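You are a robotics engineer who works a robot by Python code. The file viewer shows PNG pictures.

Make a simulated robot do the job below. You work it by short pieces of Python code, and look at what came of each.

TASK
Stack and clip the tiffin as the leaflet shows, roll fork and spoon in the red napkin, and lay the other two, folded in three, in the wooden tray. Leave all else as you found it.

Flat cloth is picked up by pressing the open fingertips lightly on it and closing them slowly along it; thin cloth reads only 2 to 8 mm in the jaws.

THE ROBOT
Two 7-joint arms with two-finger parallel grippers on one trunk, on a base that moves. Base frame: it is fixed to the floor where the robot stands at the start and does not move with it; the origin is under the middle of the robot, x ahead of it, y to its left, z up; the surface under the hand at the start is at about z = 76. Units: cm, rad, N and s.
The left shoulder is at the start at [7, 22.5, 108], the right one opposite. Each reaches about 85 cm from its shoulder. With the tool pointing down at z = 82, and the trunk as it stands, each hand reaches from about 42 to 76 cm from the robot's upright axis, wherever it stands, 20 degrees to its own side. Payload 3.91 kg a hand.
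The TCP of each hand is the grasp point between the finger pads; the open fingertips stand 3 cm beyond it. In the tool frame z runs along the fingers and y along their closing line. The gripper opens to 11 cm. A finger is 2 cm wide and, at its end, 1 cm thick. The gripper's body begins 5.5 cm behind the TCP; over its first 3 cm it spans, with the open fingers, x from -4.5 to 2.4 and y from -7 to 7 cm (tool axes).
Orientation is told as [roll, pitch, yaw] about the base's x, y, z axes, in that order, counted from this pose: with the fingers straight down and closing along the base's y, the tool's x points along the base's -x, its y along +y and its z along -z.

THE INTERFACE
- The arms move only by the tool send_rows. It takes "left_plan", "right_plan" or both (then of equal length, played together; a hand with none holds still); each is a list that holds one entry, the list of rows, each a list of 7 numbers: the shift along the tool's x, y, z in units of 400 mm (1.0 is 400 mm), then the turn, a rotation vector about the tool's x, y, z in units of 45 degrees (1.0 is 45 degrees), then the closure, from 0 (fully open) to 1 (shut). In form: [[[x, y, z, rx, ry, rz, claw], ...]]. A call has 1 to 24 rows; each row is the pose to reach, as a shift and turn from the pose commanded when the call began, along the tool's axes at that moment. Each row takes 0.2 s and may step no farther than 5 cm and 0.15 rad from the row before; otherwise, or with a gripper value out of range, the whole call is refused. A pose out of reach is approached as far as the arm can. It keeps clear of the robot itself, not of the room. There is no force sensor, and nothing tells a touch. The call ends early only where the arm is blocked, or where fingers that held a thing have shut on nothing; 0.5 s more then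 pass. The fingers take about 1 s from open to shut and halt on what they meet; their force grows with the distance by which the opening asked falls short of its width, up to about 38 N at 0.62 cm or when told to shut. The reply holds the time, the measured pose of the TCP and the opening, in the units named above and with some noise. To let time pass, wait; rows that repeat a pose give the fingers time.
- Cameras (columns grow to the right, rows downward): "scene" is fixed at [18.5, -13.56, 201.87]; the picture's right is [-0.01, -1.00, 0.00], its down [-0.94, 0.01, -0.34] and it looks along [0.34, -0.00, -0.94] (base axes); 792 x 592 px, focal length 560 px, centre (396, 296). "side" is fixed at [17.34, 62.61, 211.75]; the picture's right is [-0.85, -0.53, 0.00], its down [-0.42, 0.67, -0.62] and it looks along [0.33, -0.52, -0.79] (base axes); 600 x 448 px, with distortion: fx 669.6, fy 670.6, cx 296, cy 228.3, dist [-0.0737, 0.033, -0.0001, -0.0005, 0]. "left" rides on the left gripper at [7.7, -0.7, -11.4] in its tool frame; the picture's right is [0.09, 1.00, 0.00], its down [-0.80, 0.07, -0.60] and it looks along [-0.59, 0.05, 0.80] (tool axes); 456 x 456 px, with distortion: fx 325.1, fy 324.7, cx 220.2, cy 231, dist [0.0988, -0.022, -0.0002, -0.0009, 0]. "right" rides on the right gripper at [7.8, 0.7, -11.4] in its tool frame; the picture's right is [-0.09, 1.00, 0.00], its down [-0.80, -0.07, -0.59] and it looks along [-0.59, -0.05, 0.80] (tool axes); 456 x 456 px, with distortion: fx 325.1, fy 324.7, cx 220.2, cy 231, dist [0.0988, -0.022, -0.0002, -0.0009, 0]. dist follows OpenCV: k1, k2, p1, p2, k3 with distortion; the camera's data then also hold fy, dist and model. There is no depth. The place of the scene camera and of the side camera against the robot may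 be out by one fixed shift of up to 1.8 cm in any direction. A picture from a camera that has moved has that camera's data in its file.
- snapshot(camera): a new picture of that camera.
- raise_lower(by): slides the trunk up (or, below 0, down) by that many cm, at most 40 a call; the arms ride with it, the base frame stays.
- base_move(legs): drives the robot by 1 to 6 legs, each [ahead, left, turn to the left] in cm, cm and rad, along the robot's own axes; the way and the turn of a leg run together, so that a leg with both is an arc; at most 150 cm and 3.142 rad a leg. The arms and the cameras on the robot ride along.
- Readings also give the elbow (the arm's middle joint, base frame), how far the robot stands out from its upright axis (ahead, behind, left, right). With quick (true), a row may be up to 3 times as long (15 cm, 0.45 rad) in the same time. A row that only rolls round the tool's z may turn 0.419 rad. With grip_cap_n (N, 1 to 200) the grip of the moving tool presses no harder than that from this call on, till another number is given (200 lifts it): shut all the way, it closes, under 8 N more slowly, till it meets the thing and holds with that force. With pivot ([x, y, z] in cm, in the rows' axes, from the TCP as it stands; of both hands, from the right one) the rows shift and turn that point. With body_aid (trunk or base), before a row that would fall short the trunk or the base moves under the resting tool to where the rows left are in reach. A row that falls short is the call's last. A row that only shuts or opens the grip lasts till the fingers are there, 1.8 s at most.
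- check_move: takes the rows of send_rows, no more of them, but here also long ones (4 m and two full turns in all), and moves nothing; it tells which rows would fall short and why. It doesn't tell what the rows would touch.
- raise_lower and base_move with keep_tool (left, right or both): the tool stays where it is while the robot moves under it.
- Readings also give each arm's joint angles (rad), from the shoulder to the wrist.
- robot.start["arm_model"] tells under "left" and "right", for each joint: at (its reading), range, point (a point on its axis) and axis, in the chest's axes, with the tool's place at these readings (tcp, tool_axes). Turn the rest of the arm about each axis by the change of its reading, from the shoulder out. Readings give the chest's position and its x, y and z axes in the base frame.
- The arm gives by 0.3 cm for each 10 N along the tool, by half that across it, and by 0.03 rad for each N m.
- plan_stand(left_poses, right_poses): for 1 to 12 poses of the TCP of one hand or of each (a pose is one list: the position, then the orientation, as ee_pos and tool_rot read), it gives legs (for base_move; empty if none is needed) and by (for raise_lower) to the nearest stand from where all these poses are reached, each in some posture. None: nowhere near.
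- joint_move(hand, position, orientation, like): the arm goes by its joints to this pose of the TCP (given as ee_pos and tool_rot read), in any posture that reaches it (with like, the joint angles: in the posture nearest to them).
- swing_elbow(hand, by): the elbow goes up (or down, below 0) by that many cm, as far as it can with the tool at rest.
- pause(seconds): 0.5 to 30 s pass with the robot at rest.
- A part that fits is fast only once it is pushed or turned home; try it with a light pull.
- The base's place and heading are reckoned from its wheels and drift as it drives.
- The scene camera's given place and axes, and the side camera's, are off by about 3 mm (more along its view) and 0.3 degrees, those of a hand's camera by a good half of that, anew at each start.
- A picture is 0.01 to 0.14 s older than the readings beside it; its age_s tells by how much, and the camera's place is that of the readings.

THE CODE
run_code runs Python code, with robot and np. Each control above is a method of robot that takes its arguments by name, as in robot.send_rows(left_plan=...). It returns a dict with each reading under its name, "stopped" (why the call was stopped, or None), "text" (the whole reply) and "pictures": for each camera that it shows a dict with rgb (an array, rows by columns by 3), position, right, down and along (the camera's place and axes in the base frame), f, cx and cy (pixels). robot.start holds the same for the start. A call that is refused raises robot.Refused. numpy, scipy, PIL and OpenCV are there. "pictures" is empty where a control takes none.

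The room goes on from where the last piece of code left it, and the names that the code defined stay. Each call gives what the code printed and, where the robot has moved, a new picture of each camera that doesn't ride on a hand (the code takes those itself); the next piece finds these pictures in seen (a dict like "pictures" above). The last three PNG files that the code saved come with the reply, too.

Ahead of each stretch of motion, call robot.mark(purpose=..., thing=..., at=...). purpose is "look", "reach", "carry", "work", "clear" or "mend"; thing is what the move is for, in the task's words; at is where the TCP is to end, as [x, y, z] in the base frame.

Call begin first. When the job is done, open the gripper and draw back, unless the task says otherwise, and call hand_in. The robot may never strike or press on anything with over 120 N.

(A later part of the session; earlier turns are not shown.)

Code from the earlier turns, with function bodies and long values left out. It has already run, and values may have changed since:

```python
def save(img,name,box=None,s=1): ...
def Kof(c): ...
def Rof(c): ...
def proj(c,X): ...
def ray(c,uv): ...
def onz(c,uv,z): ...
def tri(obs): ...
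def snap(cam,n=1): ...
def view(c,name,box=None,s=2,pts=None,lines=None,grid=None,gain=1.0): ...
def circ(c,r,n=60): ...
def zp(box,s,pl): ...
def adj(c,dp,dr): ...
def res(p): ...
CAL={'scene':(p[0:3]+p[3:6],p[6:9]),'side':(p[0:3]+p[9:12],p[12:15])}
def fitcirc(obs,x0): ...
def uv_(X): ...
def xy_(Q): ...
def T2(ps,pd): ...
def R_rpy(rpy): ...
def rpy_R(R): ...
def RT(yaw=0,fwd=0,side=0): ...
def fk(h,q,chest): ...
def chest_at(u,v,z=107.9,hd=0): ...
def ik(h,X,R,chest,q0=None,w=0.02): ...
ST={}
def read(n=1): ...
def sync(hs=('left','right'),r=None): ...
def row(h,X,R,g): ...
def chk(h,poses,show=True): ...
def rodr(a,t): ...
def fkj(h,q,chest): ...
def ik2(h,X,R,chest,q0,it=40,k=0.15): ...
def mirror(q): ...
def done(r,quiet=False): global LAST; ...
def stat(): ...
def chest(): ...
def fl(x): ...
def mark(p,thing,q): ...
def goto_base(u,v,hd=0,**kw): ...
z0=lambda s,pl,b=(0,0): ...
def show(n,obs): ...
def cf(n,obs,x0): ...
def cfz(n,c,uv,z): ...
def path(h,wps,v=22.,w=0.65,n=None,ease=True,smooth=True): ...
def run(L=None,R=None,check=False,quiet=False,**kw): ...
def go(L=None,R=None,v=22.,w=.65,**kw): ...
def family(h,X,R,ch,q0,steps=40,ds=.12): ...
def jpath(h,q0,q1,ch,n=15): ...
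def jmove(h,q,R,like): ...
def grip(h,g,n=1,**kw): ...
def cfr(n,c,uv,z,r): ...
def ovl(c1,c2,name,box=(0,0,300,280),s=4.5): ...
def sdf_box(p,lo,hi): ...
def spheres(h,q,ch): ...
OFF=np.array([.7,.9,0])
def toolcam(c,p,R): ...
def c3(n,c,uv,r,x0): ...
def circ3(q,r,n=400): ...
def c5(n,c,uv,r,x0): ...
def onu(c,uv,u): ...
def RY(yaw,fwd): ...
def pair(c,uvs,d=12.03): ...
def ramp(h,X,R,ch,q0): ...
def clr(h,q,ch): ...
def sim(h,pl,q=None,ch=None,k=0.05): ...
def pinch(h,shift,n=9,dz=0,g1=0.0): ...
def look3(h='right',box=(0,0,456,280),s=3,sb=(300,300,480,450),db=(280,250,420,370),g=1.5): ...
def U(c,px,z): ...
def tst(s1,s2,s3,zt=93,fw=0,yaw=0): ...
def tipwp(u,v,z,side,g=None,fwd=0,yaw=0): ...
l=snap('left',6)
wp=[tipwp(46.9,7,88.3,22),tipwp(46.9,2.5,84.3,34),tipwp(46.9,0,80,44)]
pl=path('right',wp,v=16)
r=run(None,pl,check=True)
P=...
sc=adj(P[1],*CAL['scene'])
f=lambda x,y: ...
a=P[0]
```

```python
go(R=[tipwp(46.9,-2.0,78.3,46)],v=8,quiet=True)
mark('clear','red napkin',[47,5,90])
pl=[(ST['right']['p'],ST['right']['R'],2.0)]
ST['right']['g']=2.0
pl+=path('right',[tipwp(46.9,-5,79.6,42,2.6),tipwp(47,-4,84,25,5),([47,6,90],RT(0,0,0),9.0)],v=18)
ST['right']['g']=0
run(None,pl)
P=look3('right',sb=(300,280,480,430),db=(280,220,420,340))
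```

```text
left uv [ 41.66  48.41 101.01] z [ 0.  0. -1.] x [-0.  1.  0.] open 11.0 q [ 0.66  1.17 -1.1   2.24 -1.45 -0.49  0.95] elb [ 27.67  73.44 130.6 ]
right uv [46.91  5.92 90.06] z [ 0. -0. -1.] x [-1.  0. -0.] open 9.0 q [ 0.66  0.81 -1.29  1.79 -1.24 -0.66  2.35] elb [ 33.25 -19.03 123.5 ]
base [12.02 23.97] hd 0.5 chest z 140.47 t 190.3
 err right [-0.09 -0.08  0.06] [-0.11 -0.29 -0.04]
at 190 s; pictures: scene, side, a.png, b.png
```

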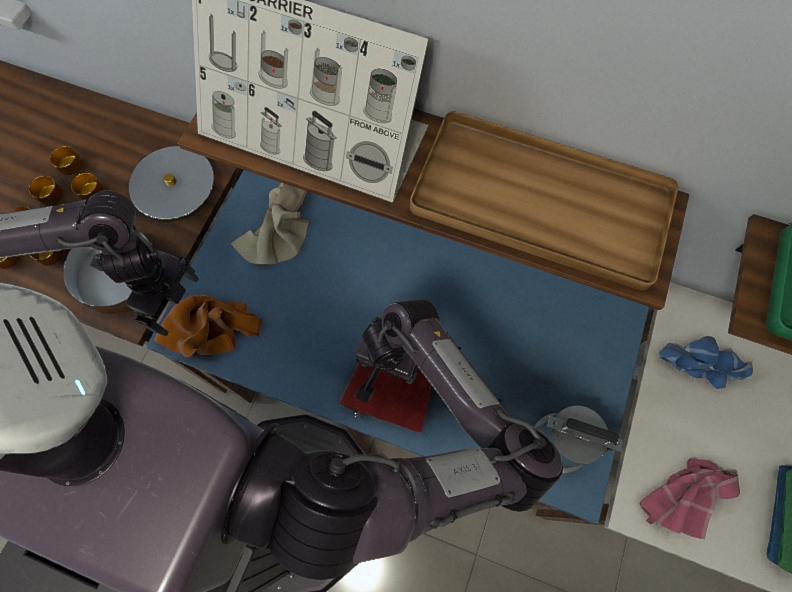

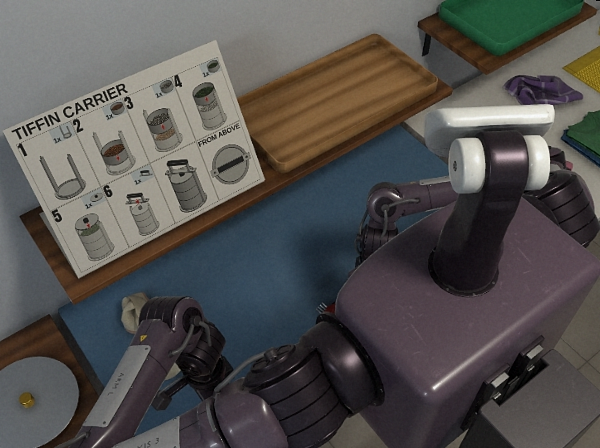

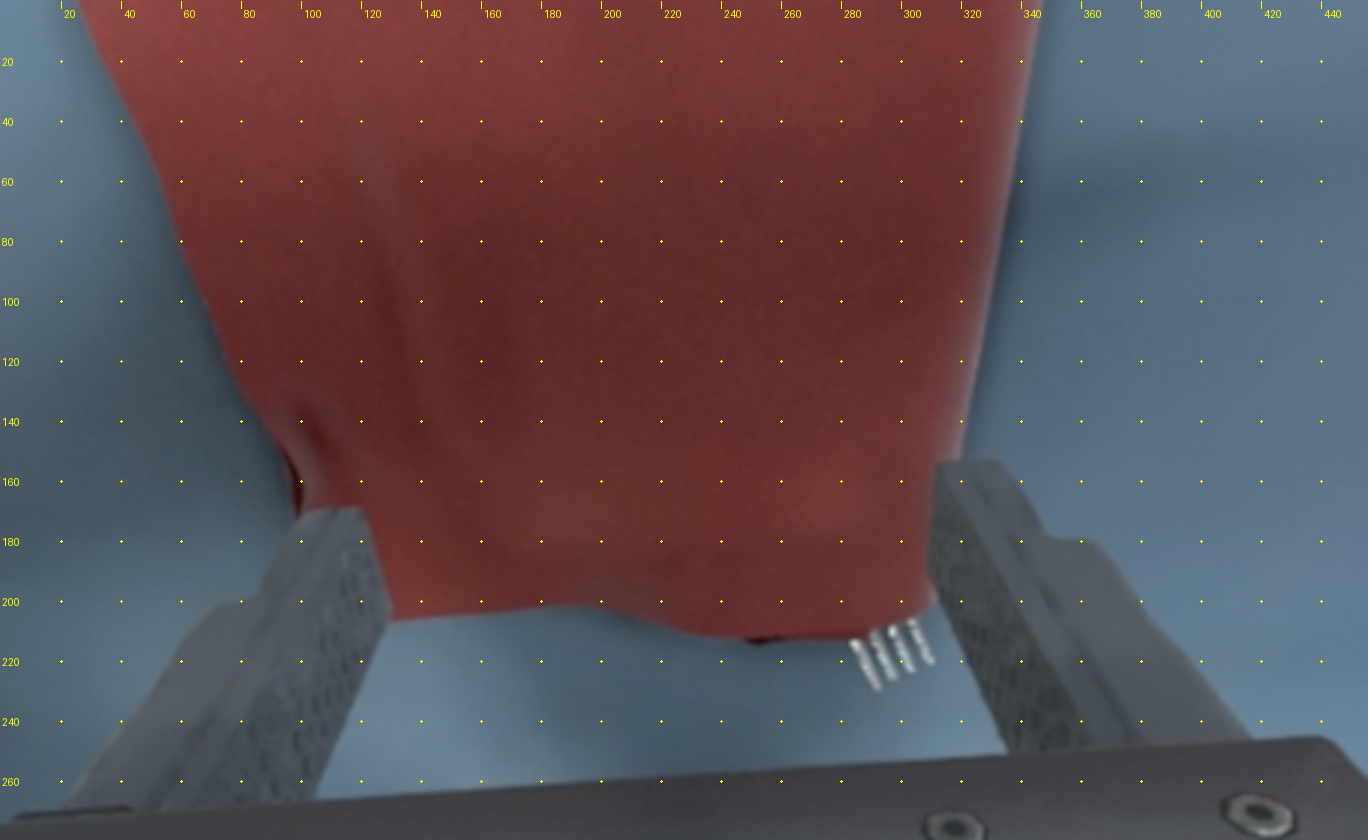

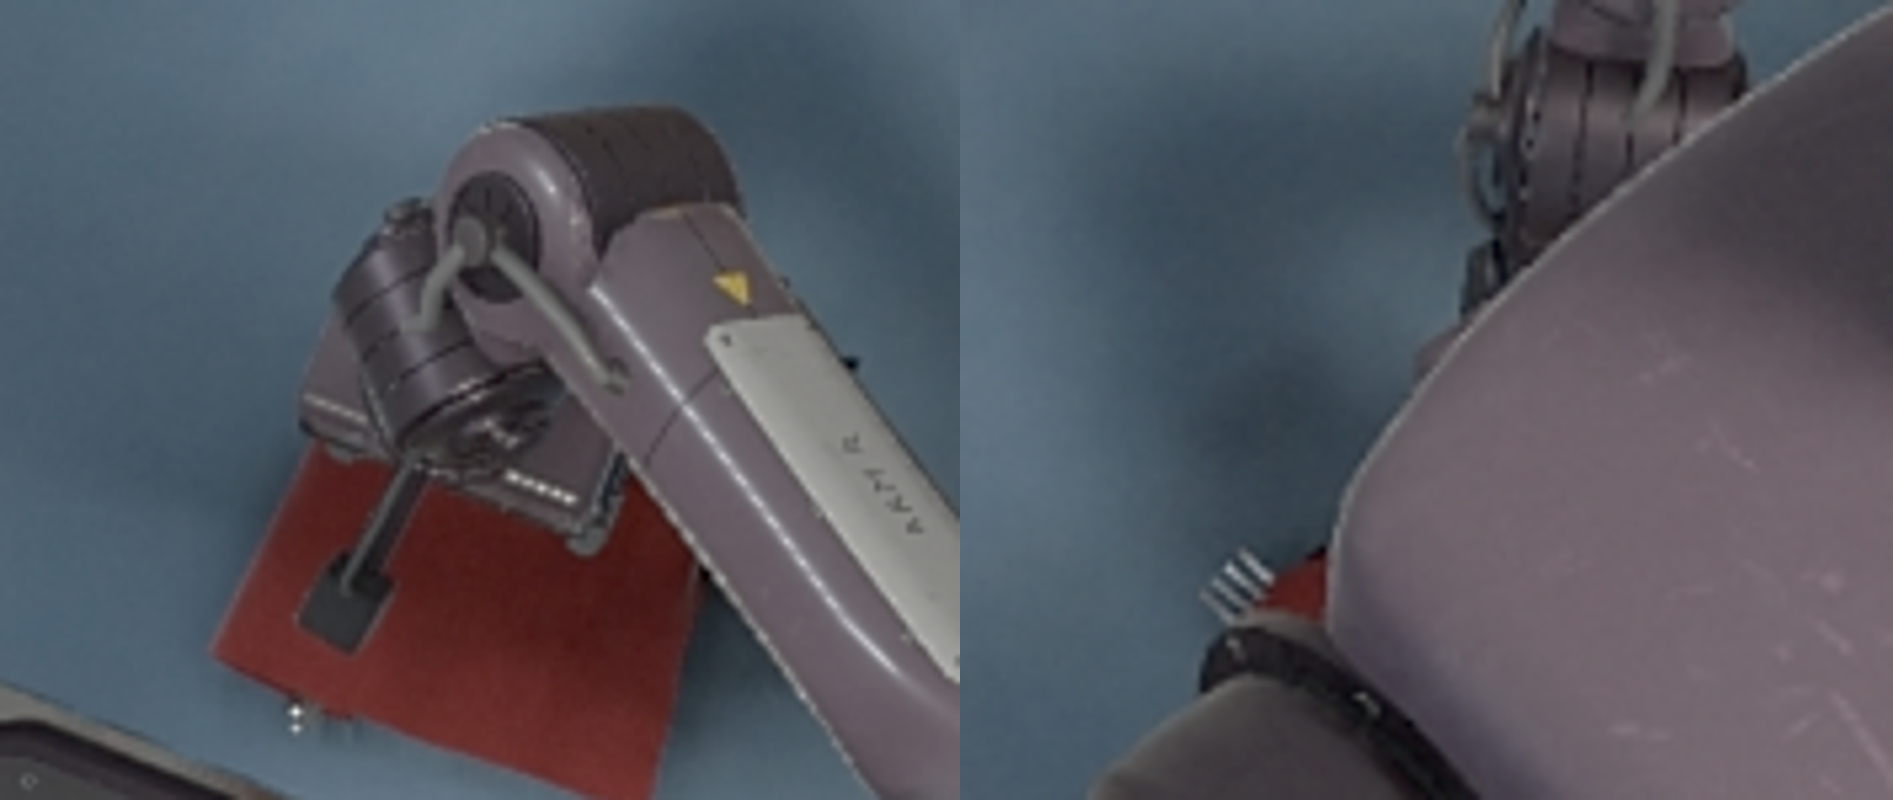

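```python
a=P[0]
print('left fold',U(a,[(347,0),(336,65),(326,115),(318,155),(311,200)],77.3))
print('tail end',U(a,[(27,3),(55,65),(78,125),(97,165)],76.4))
print('far edge',U(a,[(130,206),(195,201),(225,210),(280,212)],77))
print('tines',U(a,[(292,229),(310,221)],78),'spoon',U(a,[(252,214)],77.6))
mark('reach','red napkin',[47.3,10.2,79.3])
go(R=[([47.3,10.0,84],RT(0,0,0),9.0),([47.3,10.2,79.3],RT(0,0,0),9.0)],v=14)
P=look3('right',sb=(300,280,480,430),db=(280,220,420,340))
```

```text
left fold [[40.88 13.97 77.3 ]
 [44.21 13.83 77.3 ]
 [47.37 13.57 77.3 ]
 [50.4  13.32 77.3 ]
 [54.5  13.12 77.3 ]]
tail end [[39.51 -5.21 76.4 ]
 [42.82 -4.95 76.4 ]
 [46.84 -4.92 76.4 ]
 [50.14 -4.58 76.4 ]]
far edge [[53.92 -2.71 77.  ]
 [53.89  3.08 77.  ]
 [55.06  5.64 77.  ]
 [55.71 10.55 77.  ]]
tines [[56.97 11.5  78.  ]
 [56.22 13.02 78.  ]] spoon [[55.3   8.01 77.6 ]]
left uv [ 41.73  48.5  100.98] z [-0.  0. -1.] x [-0.  1.  0.] open 11.0 q [ 0.66  1.17 -1.1   2.24 -1.46 -0.49  0.95] elb [ 27.67  73.44 130.5 ]
right uv [47.27 10.14 79.32] z [ 0. -0. -1.] x [-1.  0. -0.] open 9.0 q [ 0.58  0.58 -1.39  1.4  -0.92 -0.69  2.08] elb [ 33.94 -13.3  118.8 ]
base [12.02 23.97] hd 0.5 chest z 140.47 t 192.5
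 err right [-0.03 -0.06  0.02] [-0.11 -0.23 -0.04]
at 193 s; pictures: scene, side, a.png, b.png
```

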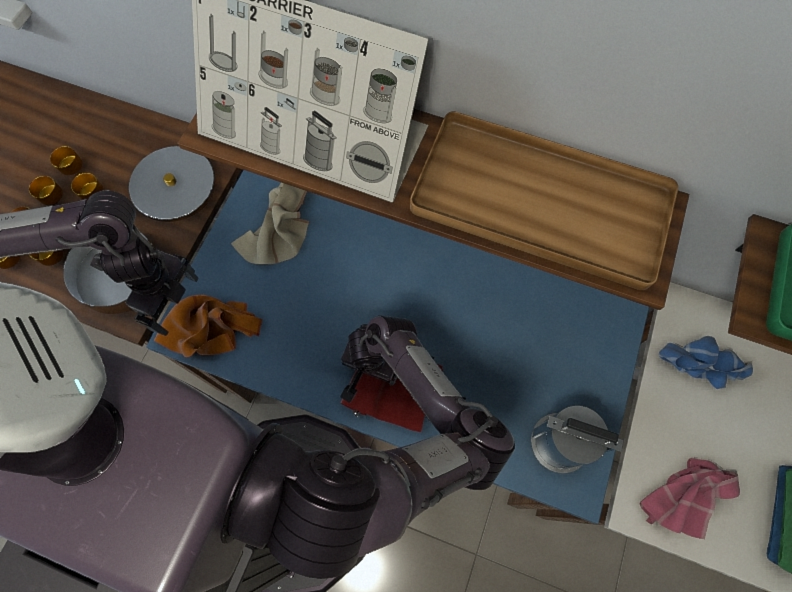

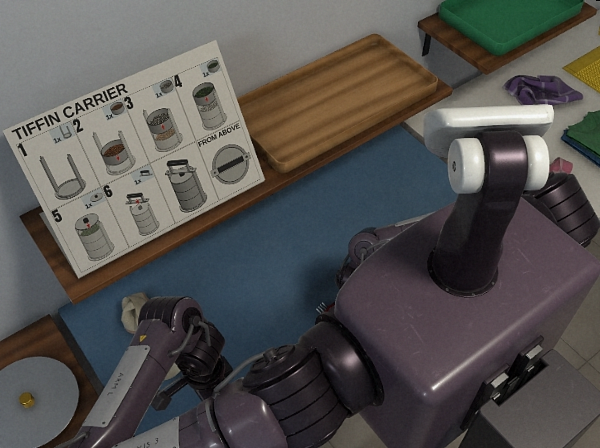

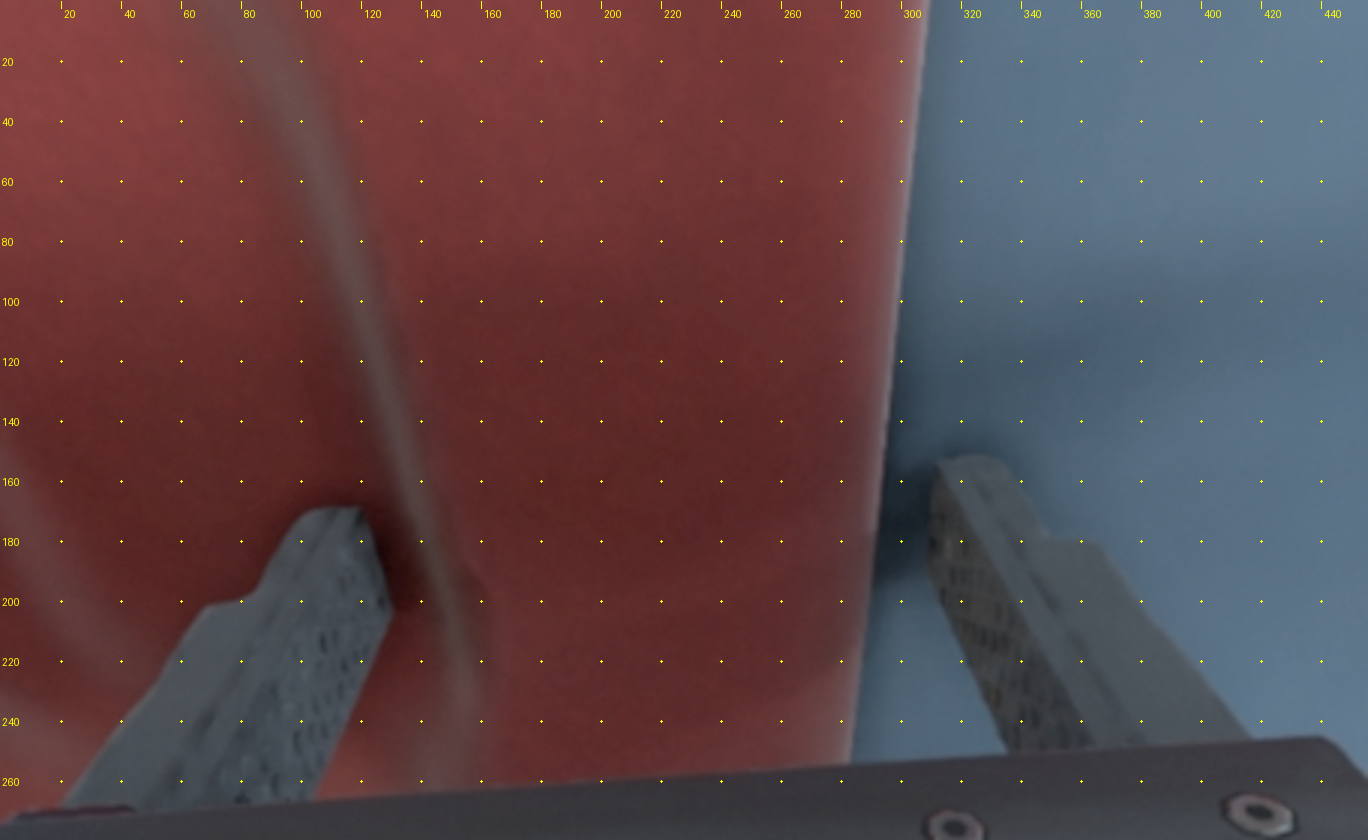

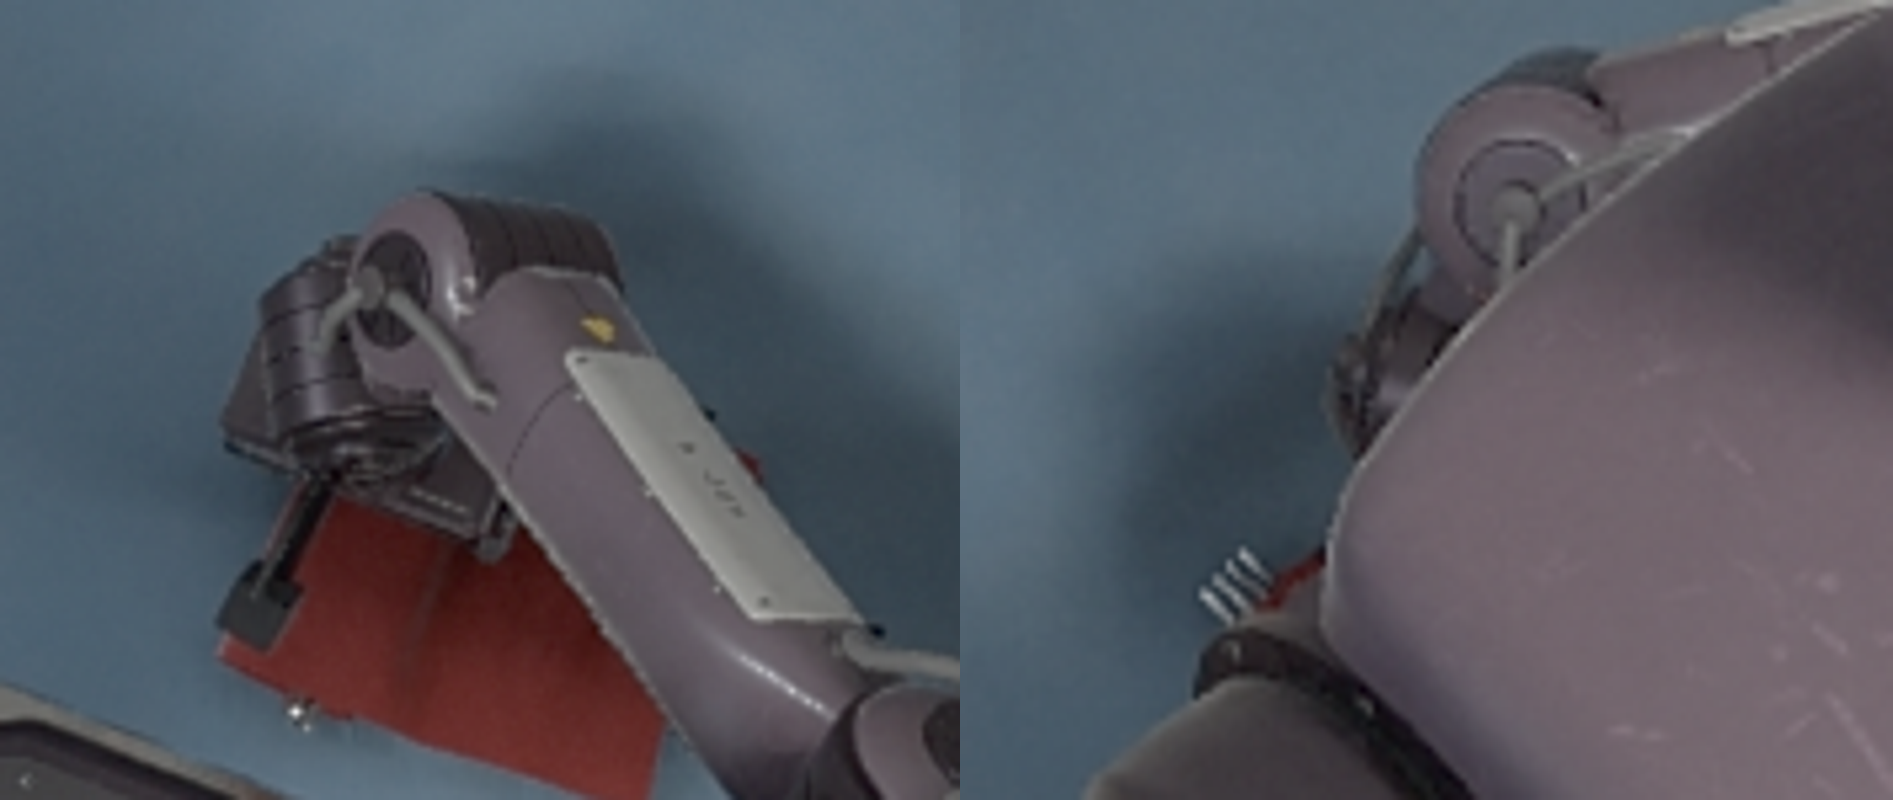

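```python
s=ST['right']
run(None,[(s['p'],s['R'],g) for g in (7.2,5.6,4.2,3.0,0,0)],grip_cap_n=20)
P=look3('right',sb=(300,280,480,430),db=(280,220,420,340))
```

```text
left uv [ 41.72  48.5  100.98] z [-0.  0. -1.] x [-0.  1.  0.] open 11.0 q [ 0.67  1.17 -1.1   2.24 -1.46 -0.49  0.95] elb [ 27.67  73.44 130.5 ]
right uv [47.25 10.16 79.42] z [-0. -0. -1.] x [-1.  0.  0.] open 0.99 q [ 0.6   0.58 -1.41  1.4  -0.93 -0.67  2.1 ] elb [ 34.26 -13.28 119.  ]
base [12.02 23.97] hd 0.5 chest z 140.42 t 197.6
 err right [-0.05 -0.04  0.12] [-0.11  0.11 -0.04]
at 198 s; pictures: scene, side, a.png, b.png
```

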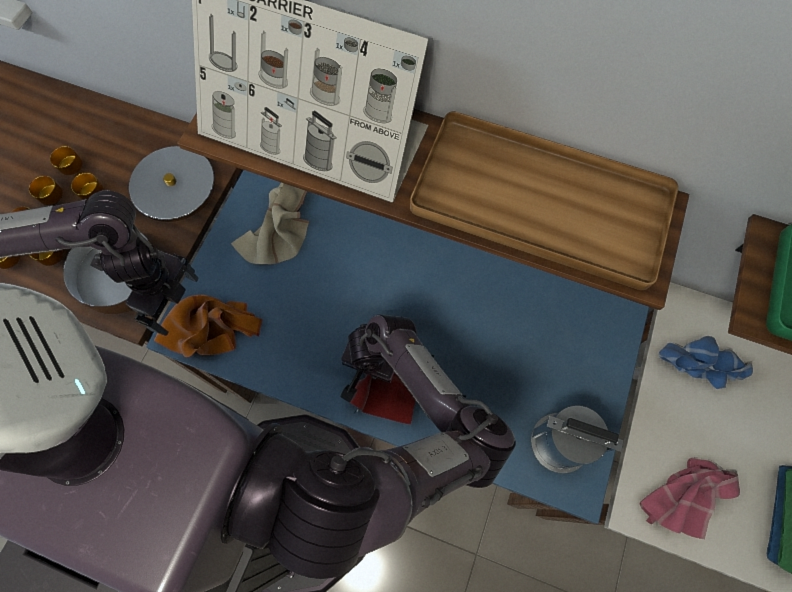

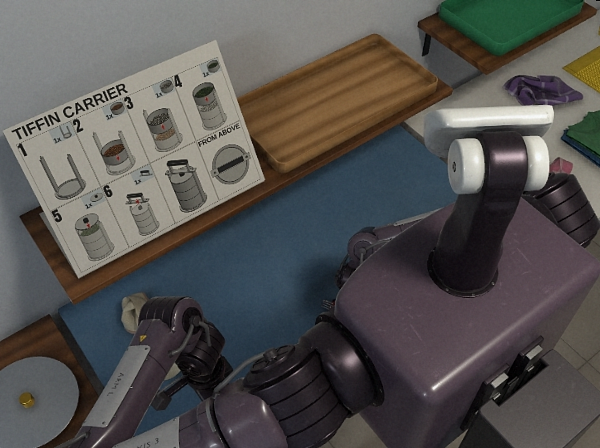

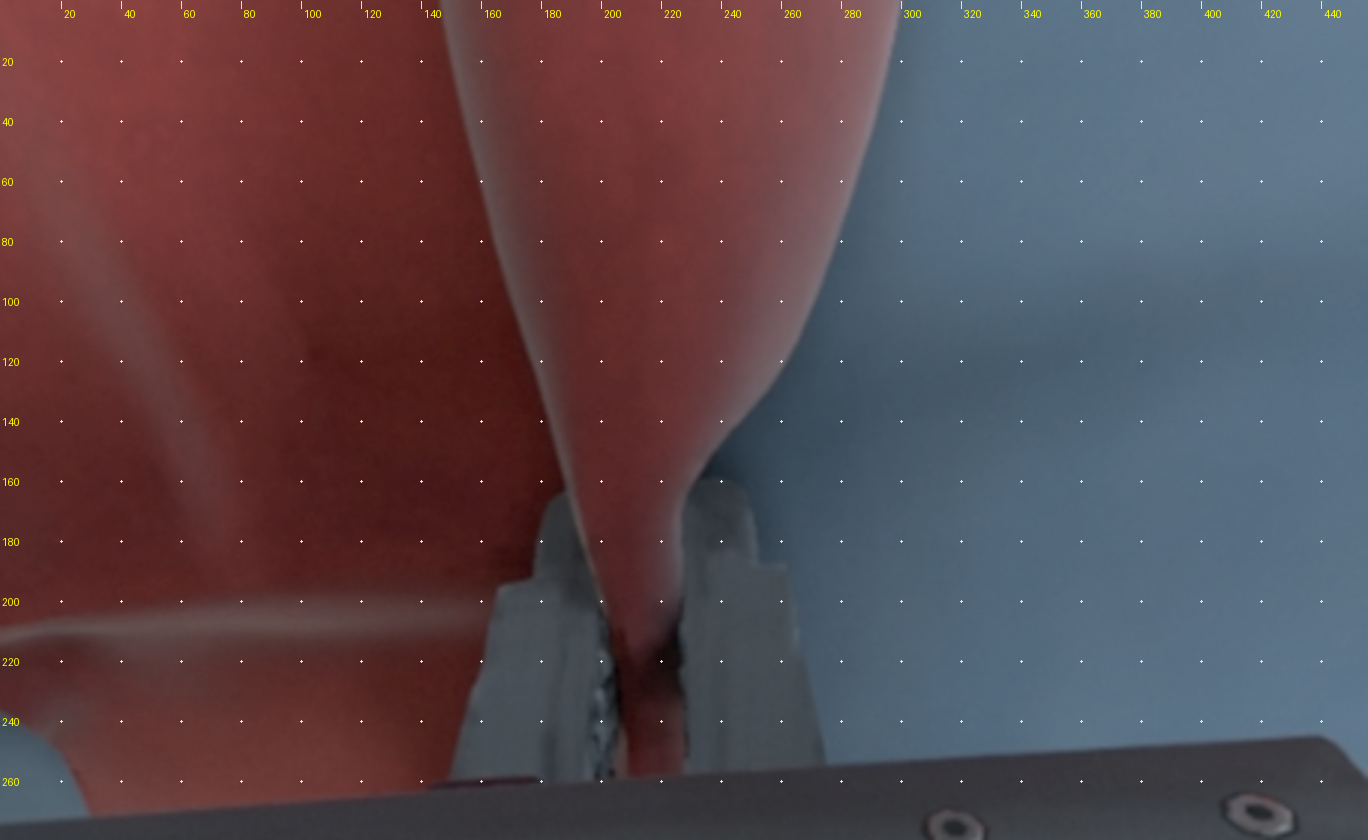

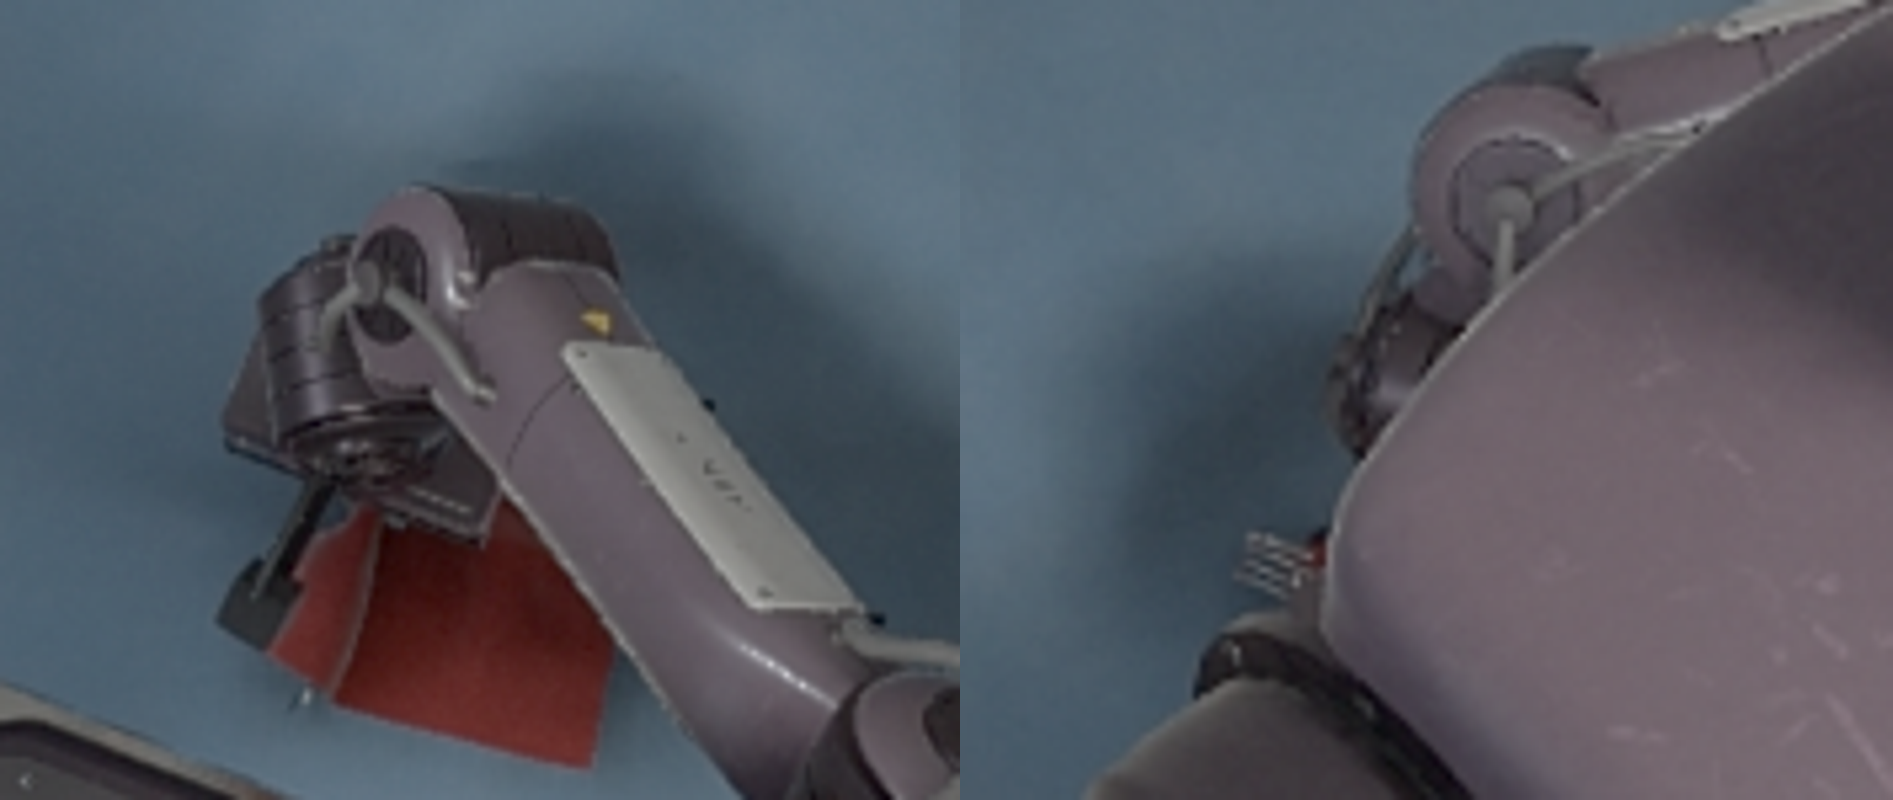

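```python
mark('work','red napkin',[47.3,-4,80])
go(R=[tipwp(47.3,9.0,80.5,3),tipwp(47.3,5.5,86.5,15)],v=12)
P=look3('right',sb=(300,280,480,430),db=(280,220,420,340))
```

```text
left uv [ 41.74  48.43 101.  ] z [-0.  0. -1.] x [-0.  1.  0.] open 11.0 q [ 0.67  1.17 -1.1   2.24 -1.46 -0.49  0.95] elb [ 27.67  73.44 130.5 ]
right uv [47.29  4.62 89.52] z [ 0.    0.26 -0.97] x [-1.  0. -0.] open 0.88 q [ 0.57  0.99 -1.23  1.8  -0.96 -0.37  2.07] elb [ 29.49 -22.62 125.7 ]
base [12.02 23.97] hd 0.5 chest z 140.41 t 200.2
 err right [-0.01 -0.1   0.12] [-0.1   0.   -0.04]
at 200 s; pictures: scene, side, a.png, b.png
```

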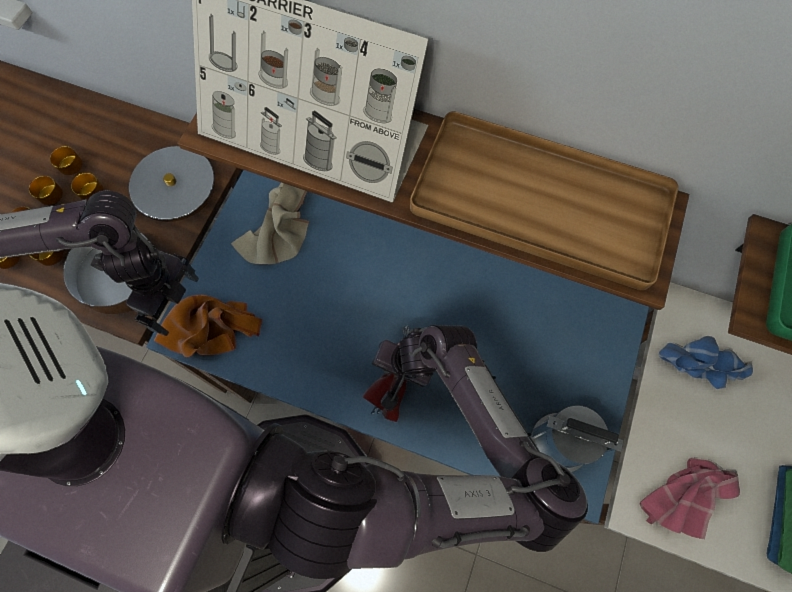

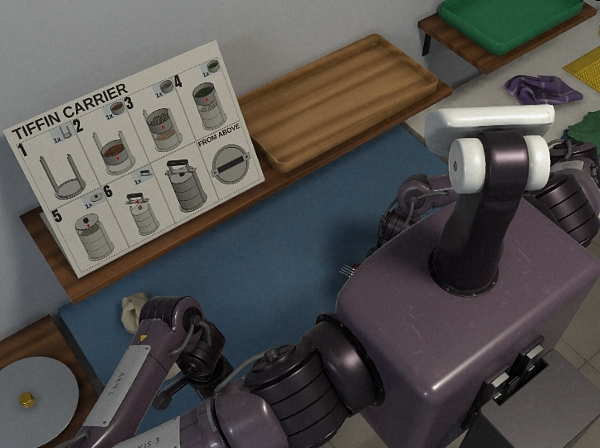

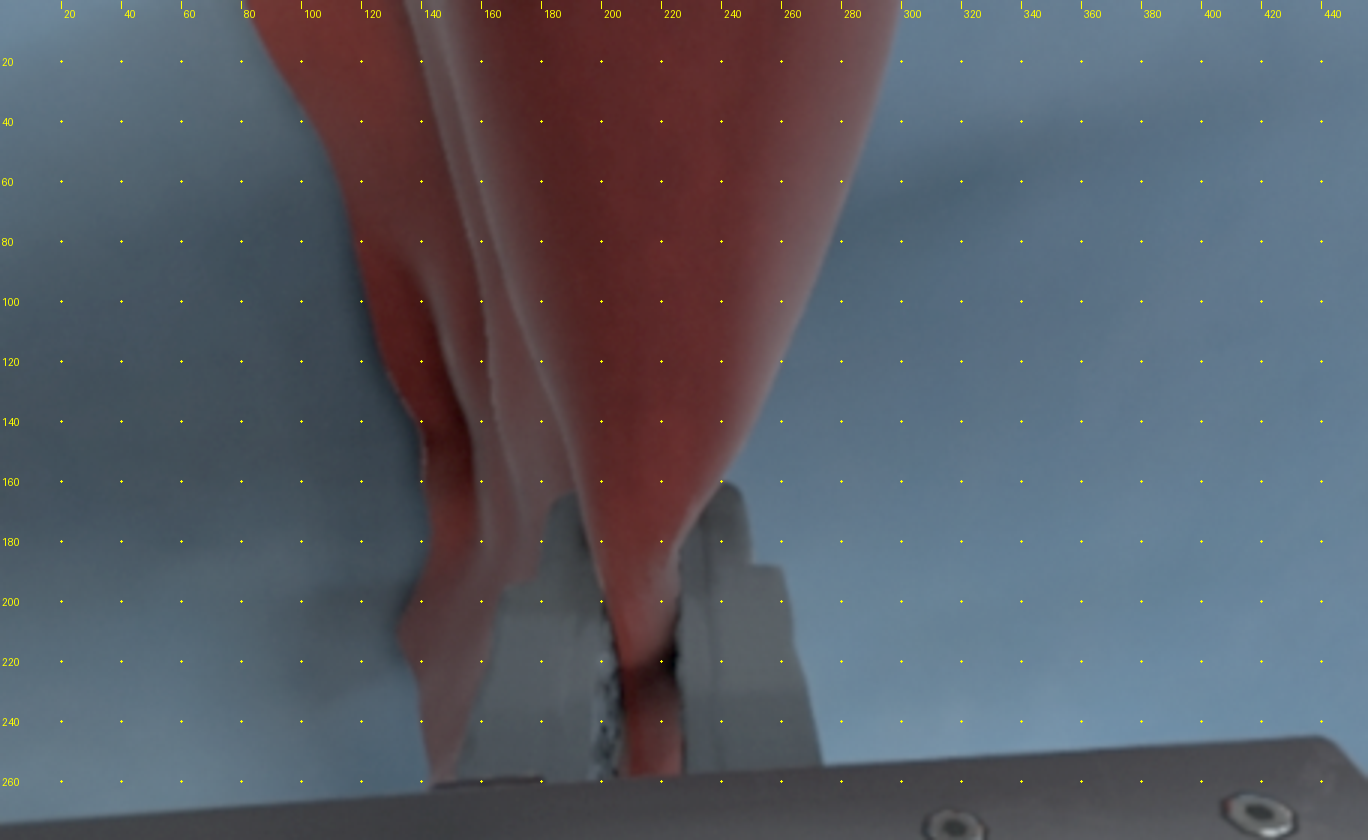

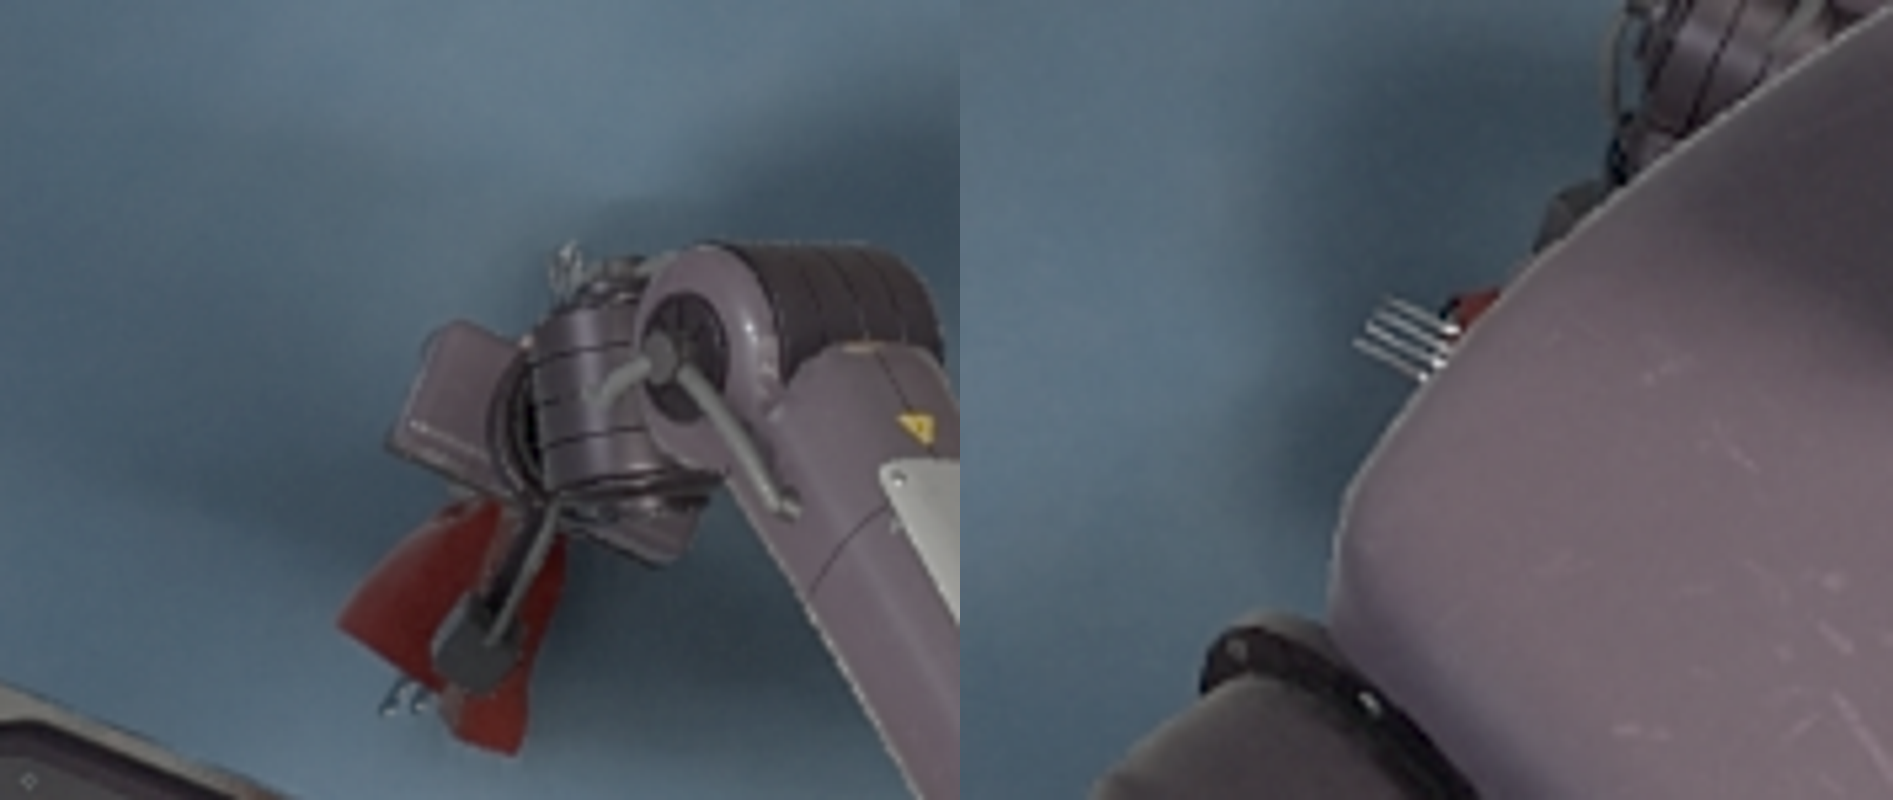

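```python
a=P[0]
for z in (76.2,78): print(U(a,[(82,0),(110,55),(127,120),(141,150),(133,210),(142,260)],z))
go(R=[tipwp(47.3,1.5,87.0,20),tipwp(47.3,-3.0,85.0,15),tipwp(47.3,-6.0,82.3,6)],v=12)
P=look3('right',sb=(330,290,510,440),db=(280,200,420,320))
```

```text
[[39.84  0.73 76.2 ]
 [42.58  1.42 76.2 ]
 [46.55  1.37 76.2 ]
 [48.84  1.79 76.2 ]
 [53.79 -0.06 76.2 ]
 [59.27 -0.58 76.2 ]]
[[39.81  0.85 78.  ]
 [42.35  1.48 78.  ]
 [46.03  1.44 78.  ]
 [48.16  1.83 78.  ]
 [52.75  0.11 78.  ]
 [57.82 -0.37 78.  ]]
left uv [ 41.72  48.39 101.  ] z [-0.  0. -1.] x [-0.  1.  0.] open 11.0 q [ 0.67  1.17 -1.1   2.24 -1.46 -0.49  0.96] elb [ 27.67  73.44 130.5 ]
right uv [47.24 -6.34 85.26] z [ 0.    0.11 -0.99] x [-1. -0. -0.] open 0.87 q [ 0.55  1.09 -1.28  1.64 -0.89 -0.35  1.89] elb [ 27.95 -24.18 127.4 ]
base [12.02 23.97] hd 0.5 chest z 140.37 t 203.0
 err right [-0.06 -0.02 -0.02] [ 0.07 -0.11  0.02]
at 203 s; pictures: scene, side, a.png, b.png
```

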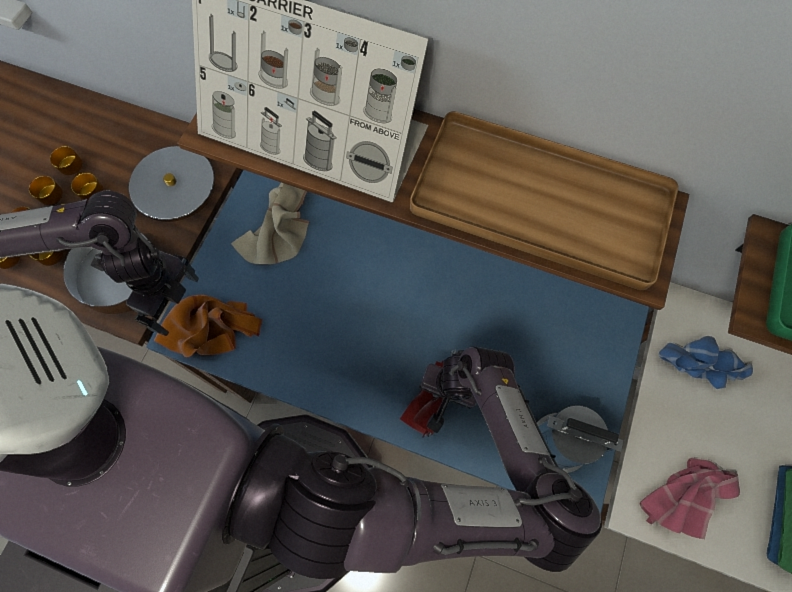

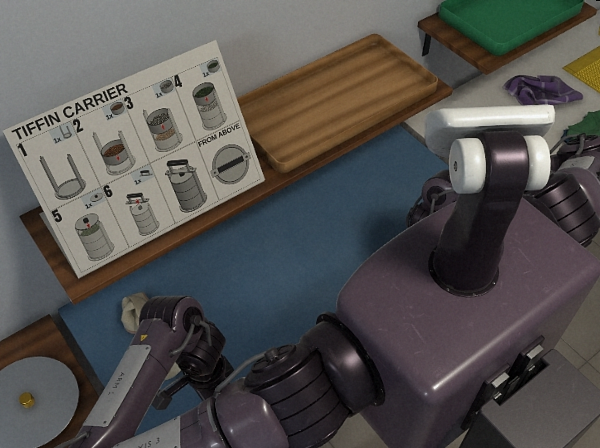

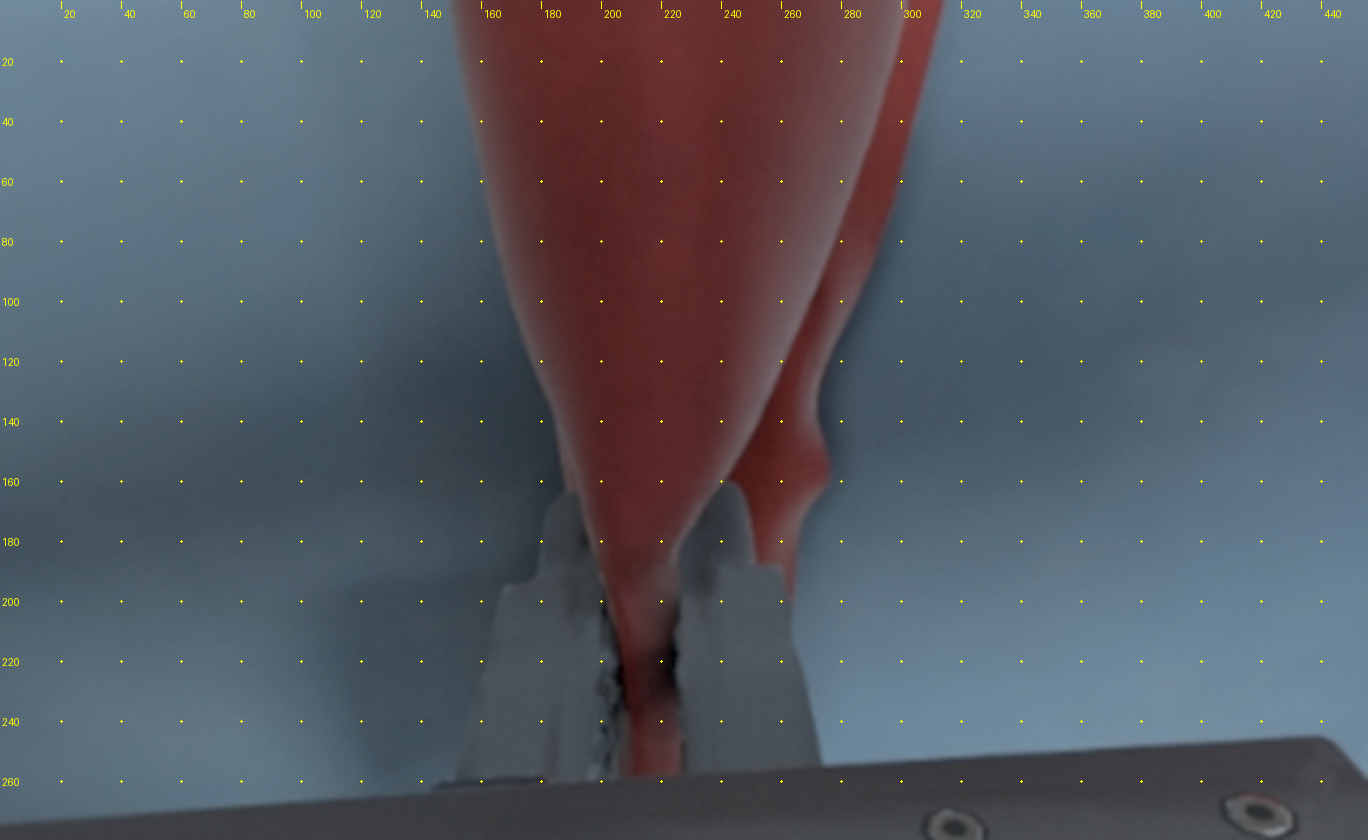

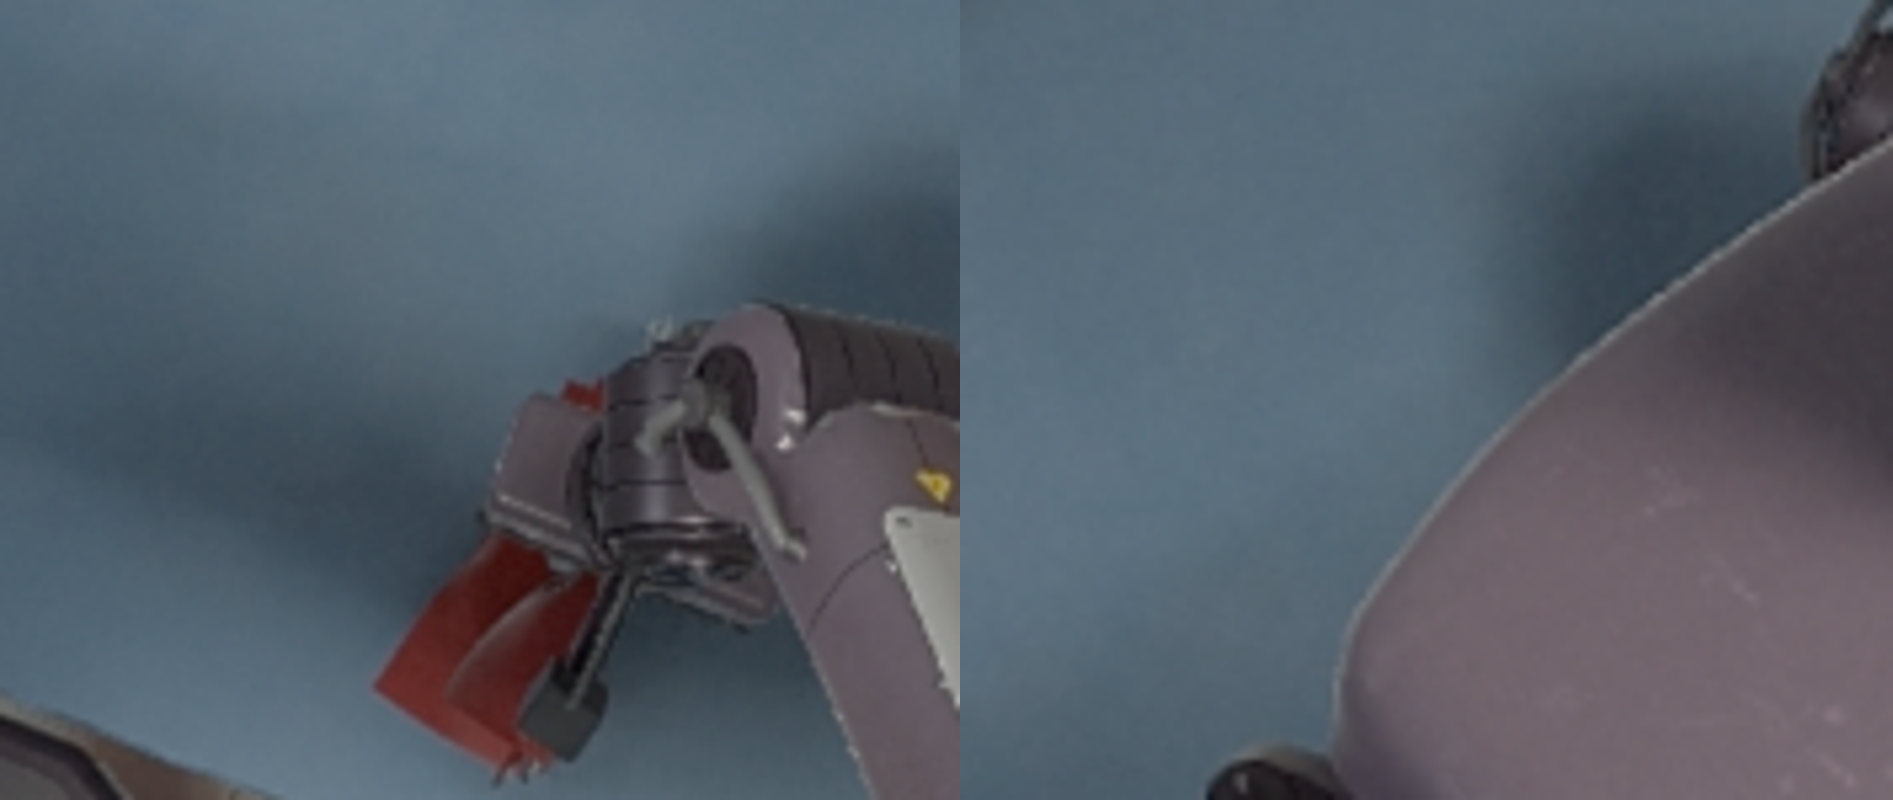

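```python
print(U(P[0],[(314,0),(297,70),(272,130),(275,160),(264,200)],76.3))
for sd_ in (-48,-40,-30):
    wp=[tipwp(47.3,-10,79.3,0),tipwp(47.3,-12,77.6,-10),tipwp(47.3,-11.6,77.7,sd_),tipwp(47.3,-11,78.4,sd_),tipwp(47.3,-6,82,sd_)]
    pl=path('right',wp,v=12); print(sd_,sim('right',pl)[-1]); r=run(None,pl,check=True)
```

```text
[[40.76  0.09 76.3 ]
 [43.85 -0.57 76.3 ]
 [47.13 -1.98 76.3 ]
 [49.22 -1.74 76.3 ]
 [52.3  -2.52 76.3 ]]
-48 ([47.3, -3.8, 84.0], 0.0, 0.08, (15.1, 22.8), 112)
13 rows: every row is in reach
-40 ([47.3, -4.1, 84.3], 0.01, 0.01, (14.4, 21.2), 113)
12 rows: every row is in reach
-30 ([47.3, -4.5, 84.6], 0.79, 0.01, (12.3, 19.4), 119)
10 rows: every row is in reach
at 203 s; pictures: scene, side
```

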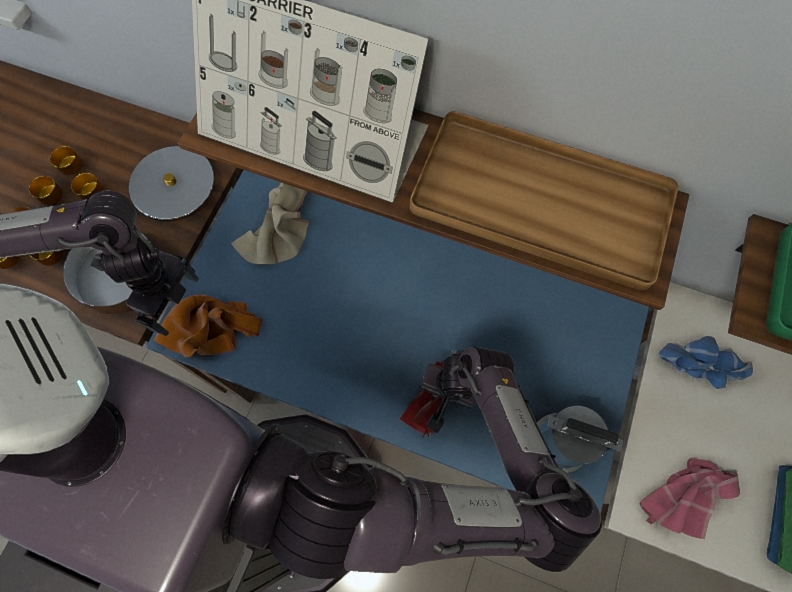

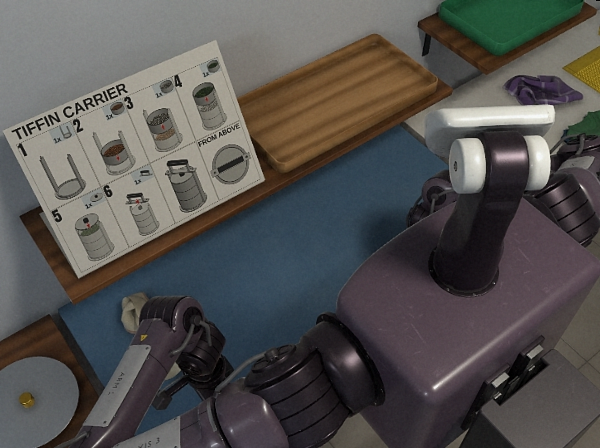

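```python
mark('work','red napkin',[47.3,-9.5,79.7])
go(R=[tipwp(47.3,-10,79.3,0),tipwp(47.3,-12.2,77.6,-10),tipwp(47.3,-11.8,77.6,-48)],v=12,w=.6)
P=look3('right',sb=(350,300,530,450),db=(280,200,420,320))
```

```text
left uv [ 41.72  48.44 101.  ] z [-0.  0. -1.] x [-0.  1.  0.] open 11.0 q [ 0.66  1.17 -1.1   2.24 -1.46 -0.49  0.95] elb [ 27.67  73.44 130.5 ]
right uv [47.25 -9.6  79.64] z [ 0.   -0.74 -0.67] x [-1. -0. -0.] open 0.87 q [ 0.54  0.46 -1.33  0.99 -1.31 -1.33  2.24] elb [ 33.83 -10.23 116.9 ]
base [12.02 23.97] hd 0.5 chest z 140.43 t 205.6
 err right [-0.05 -0.03  0.03] [ 0.1  -0.17  0.08]
at 206 s; pictures: scene, side, a.png, b.png
```

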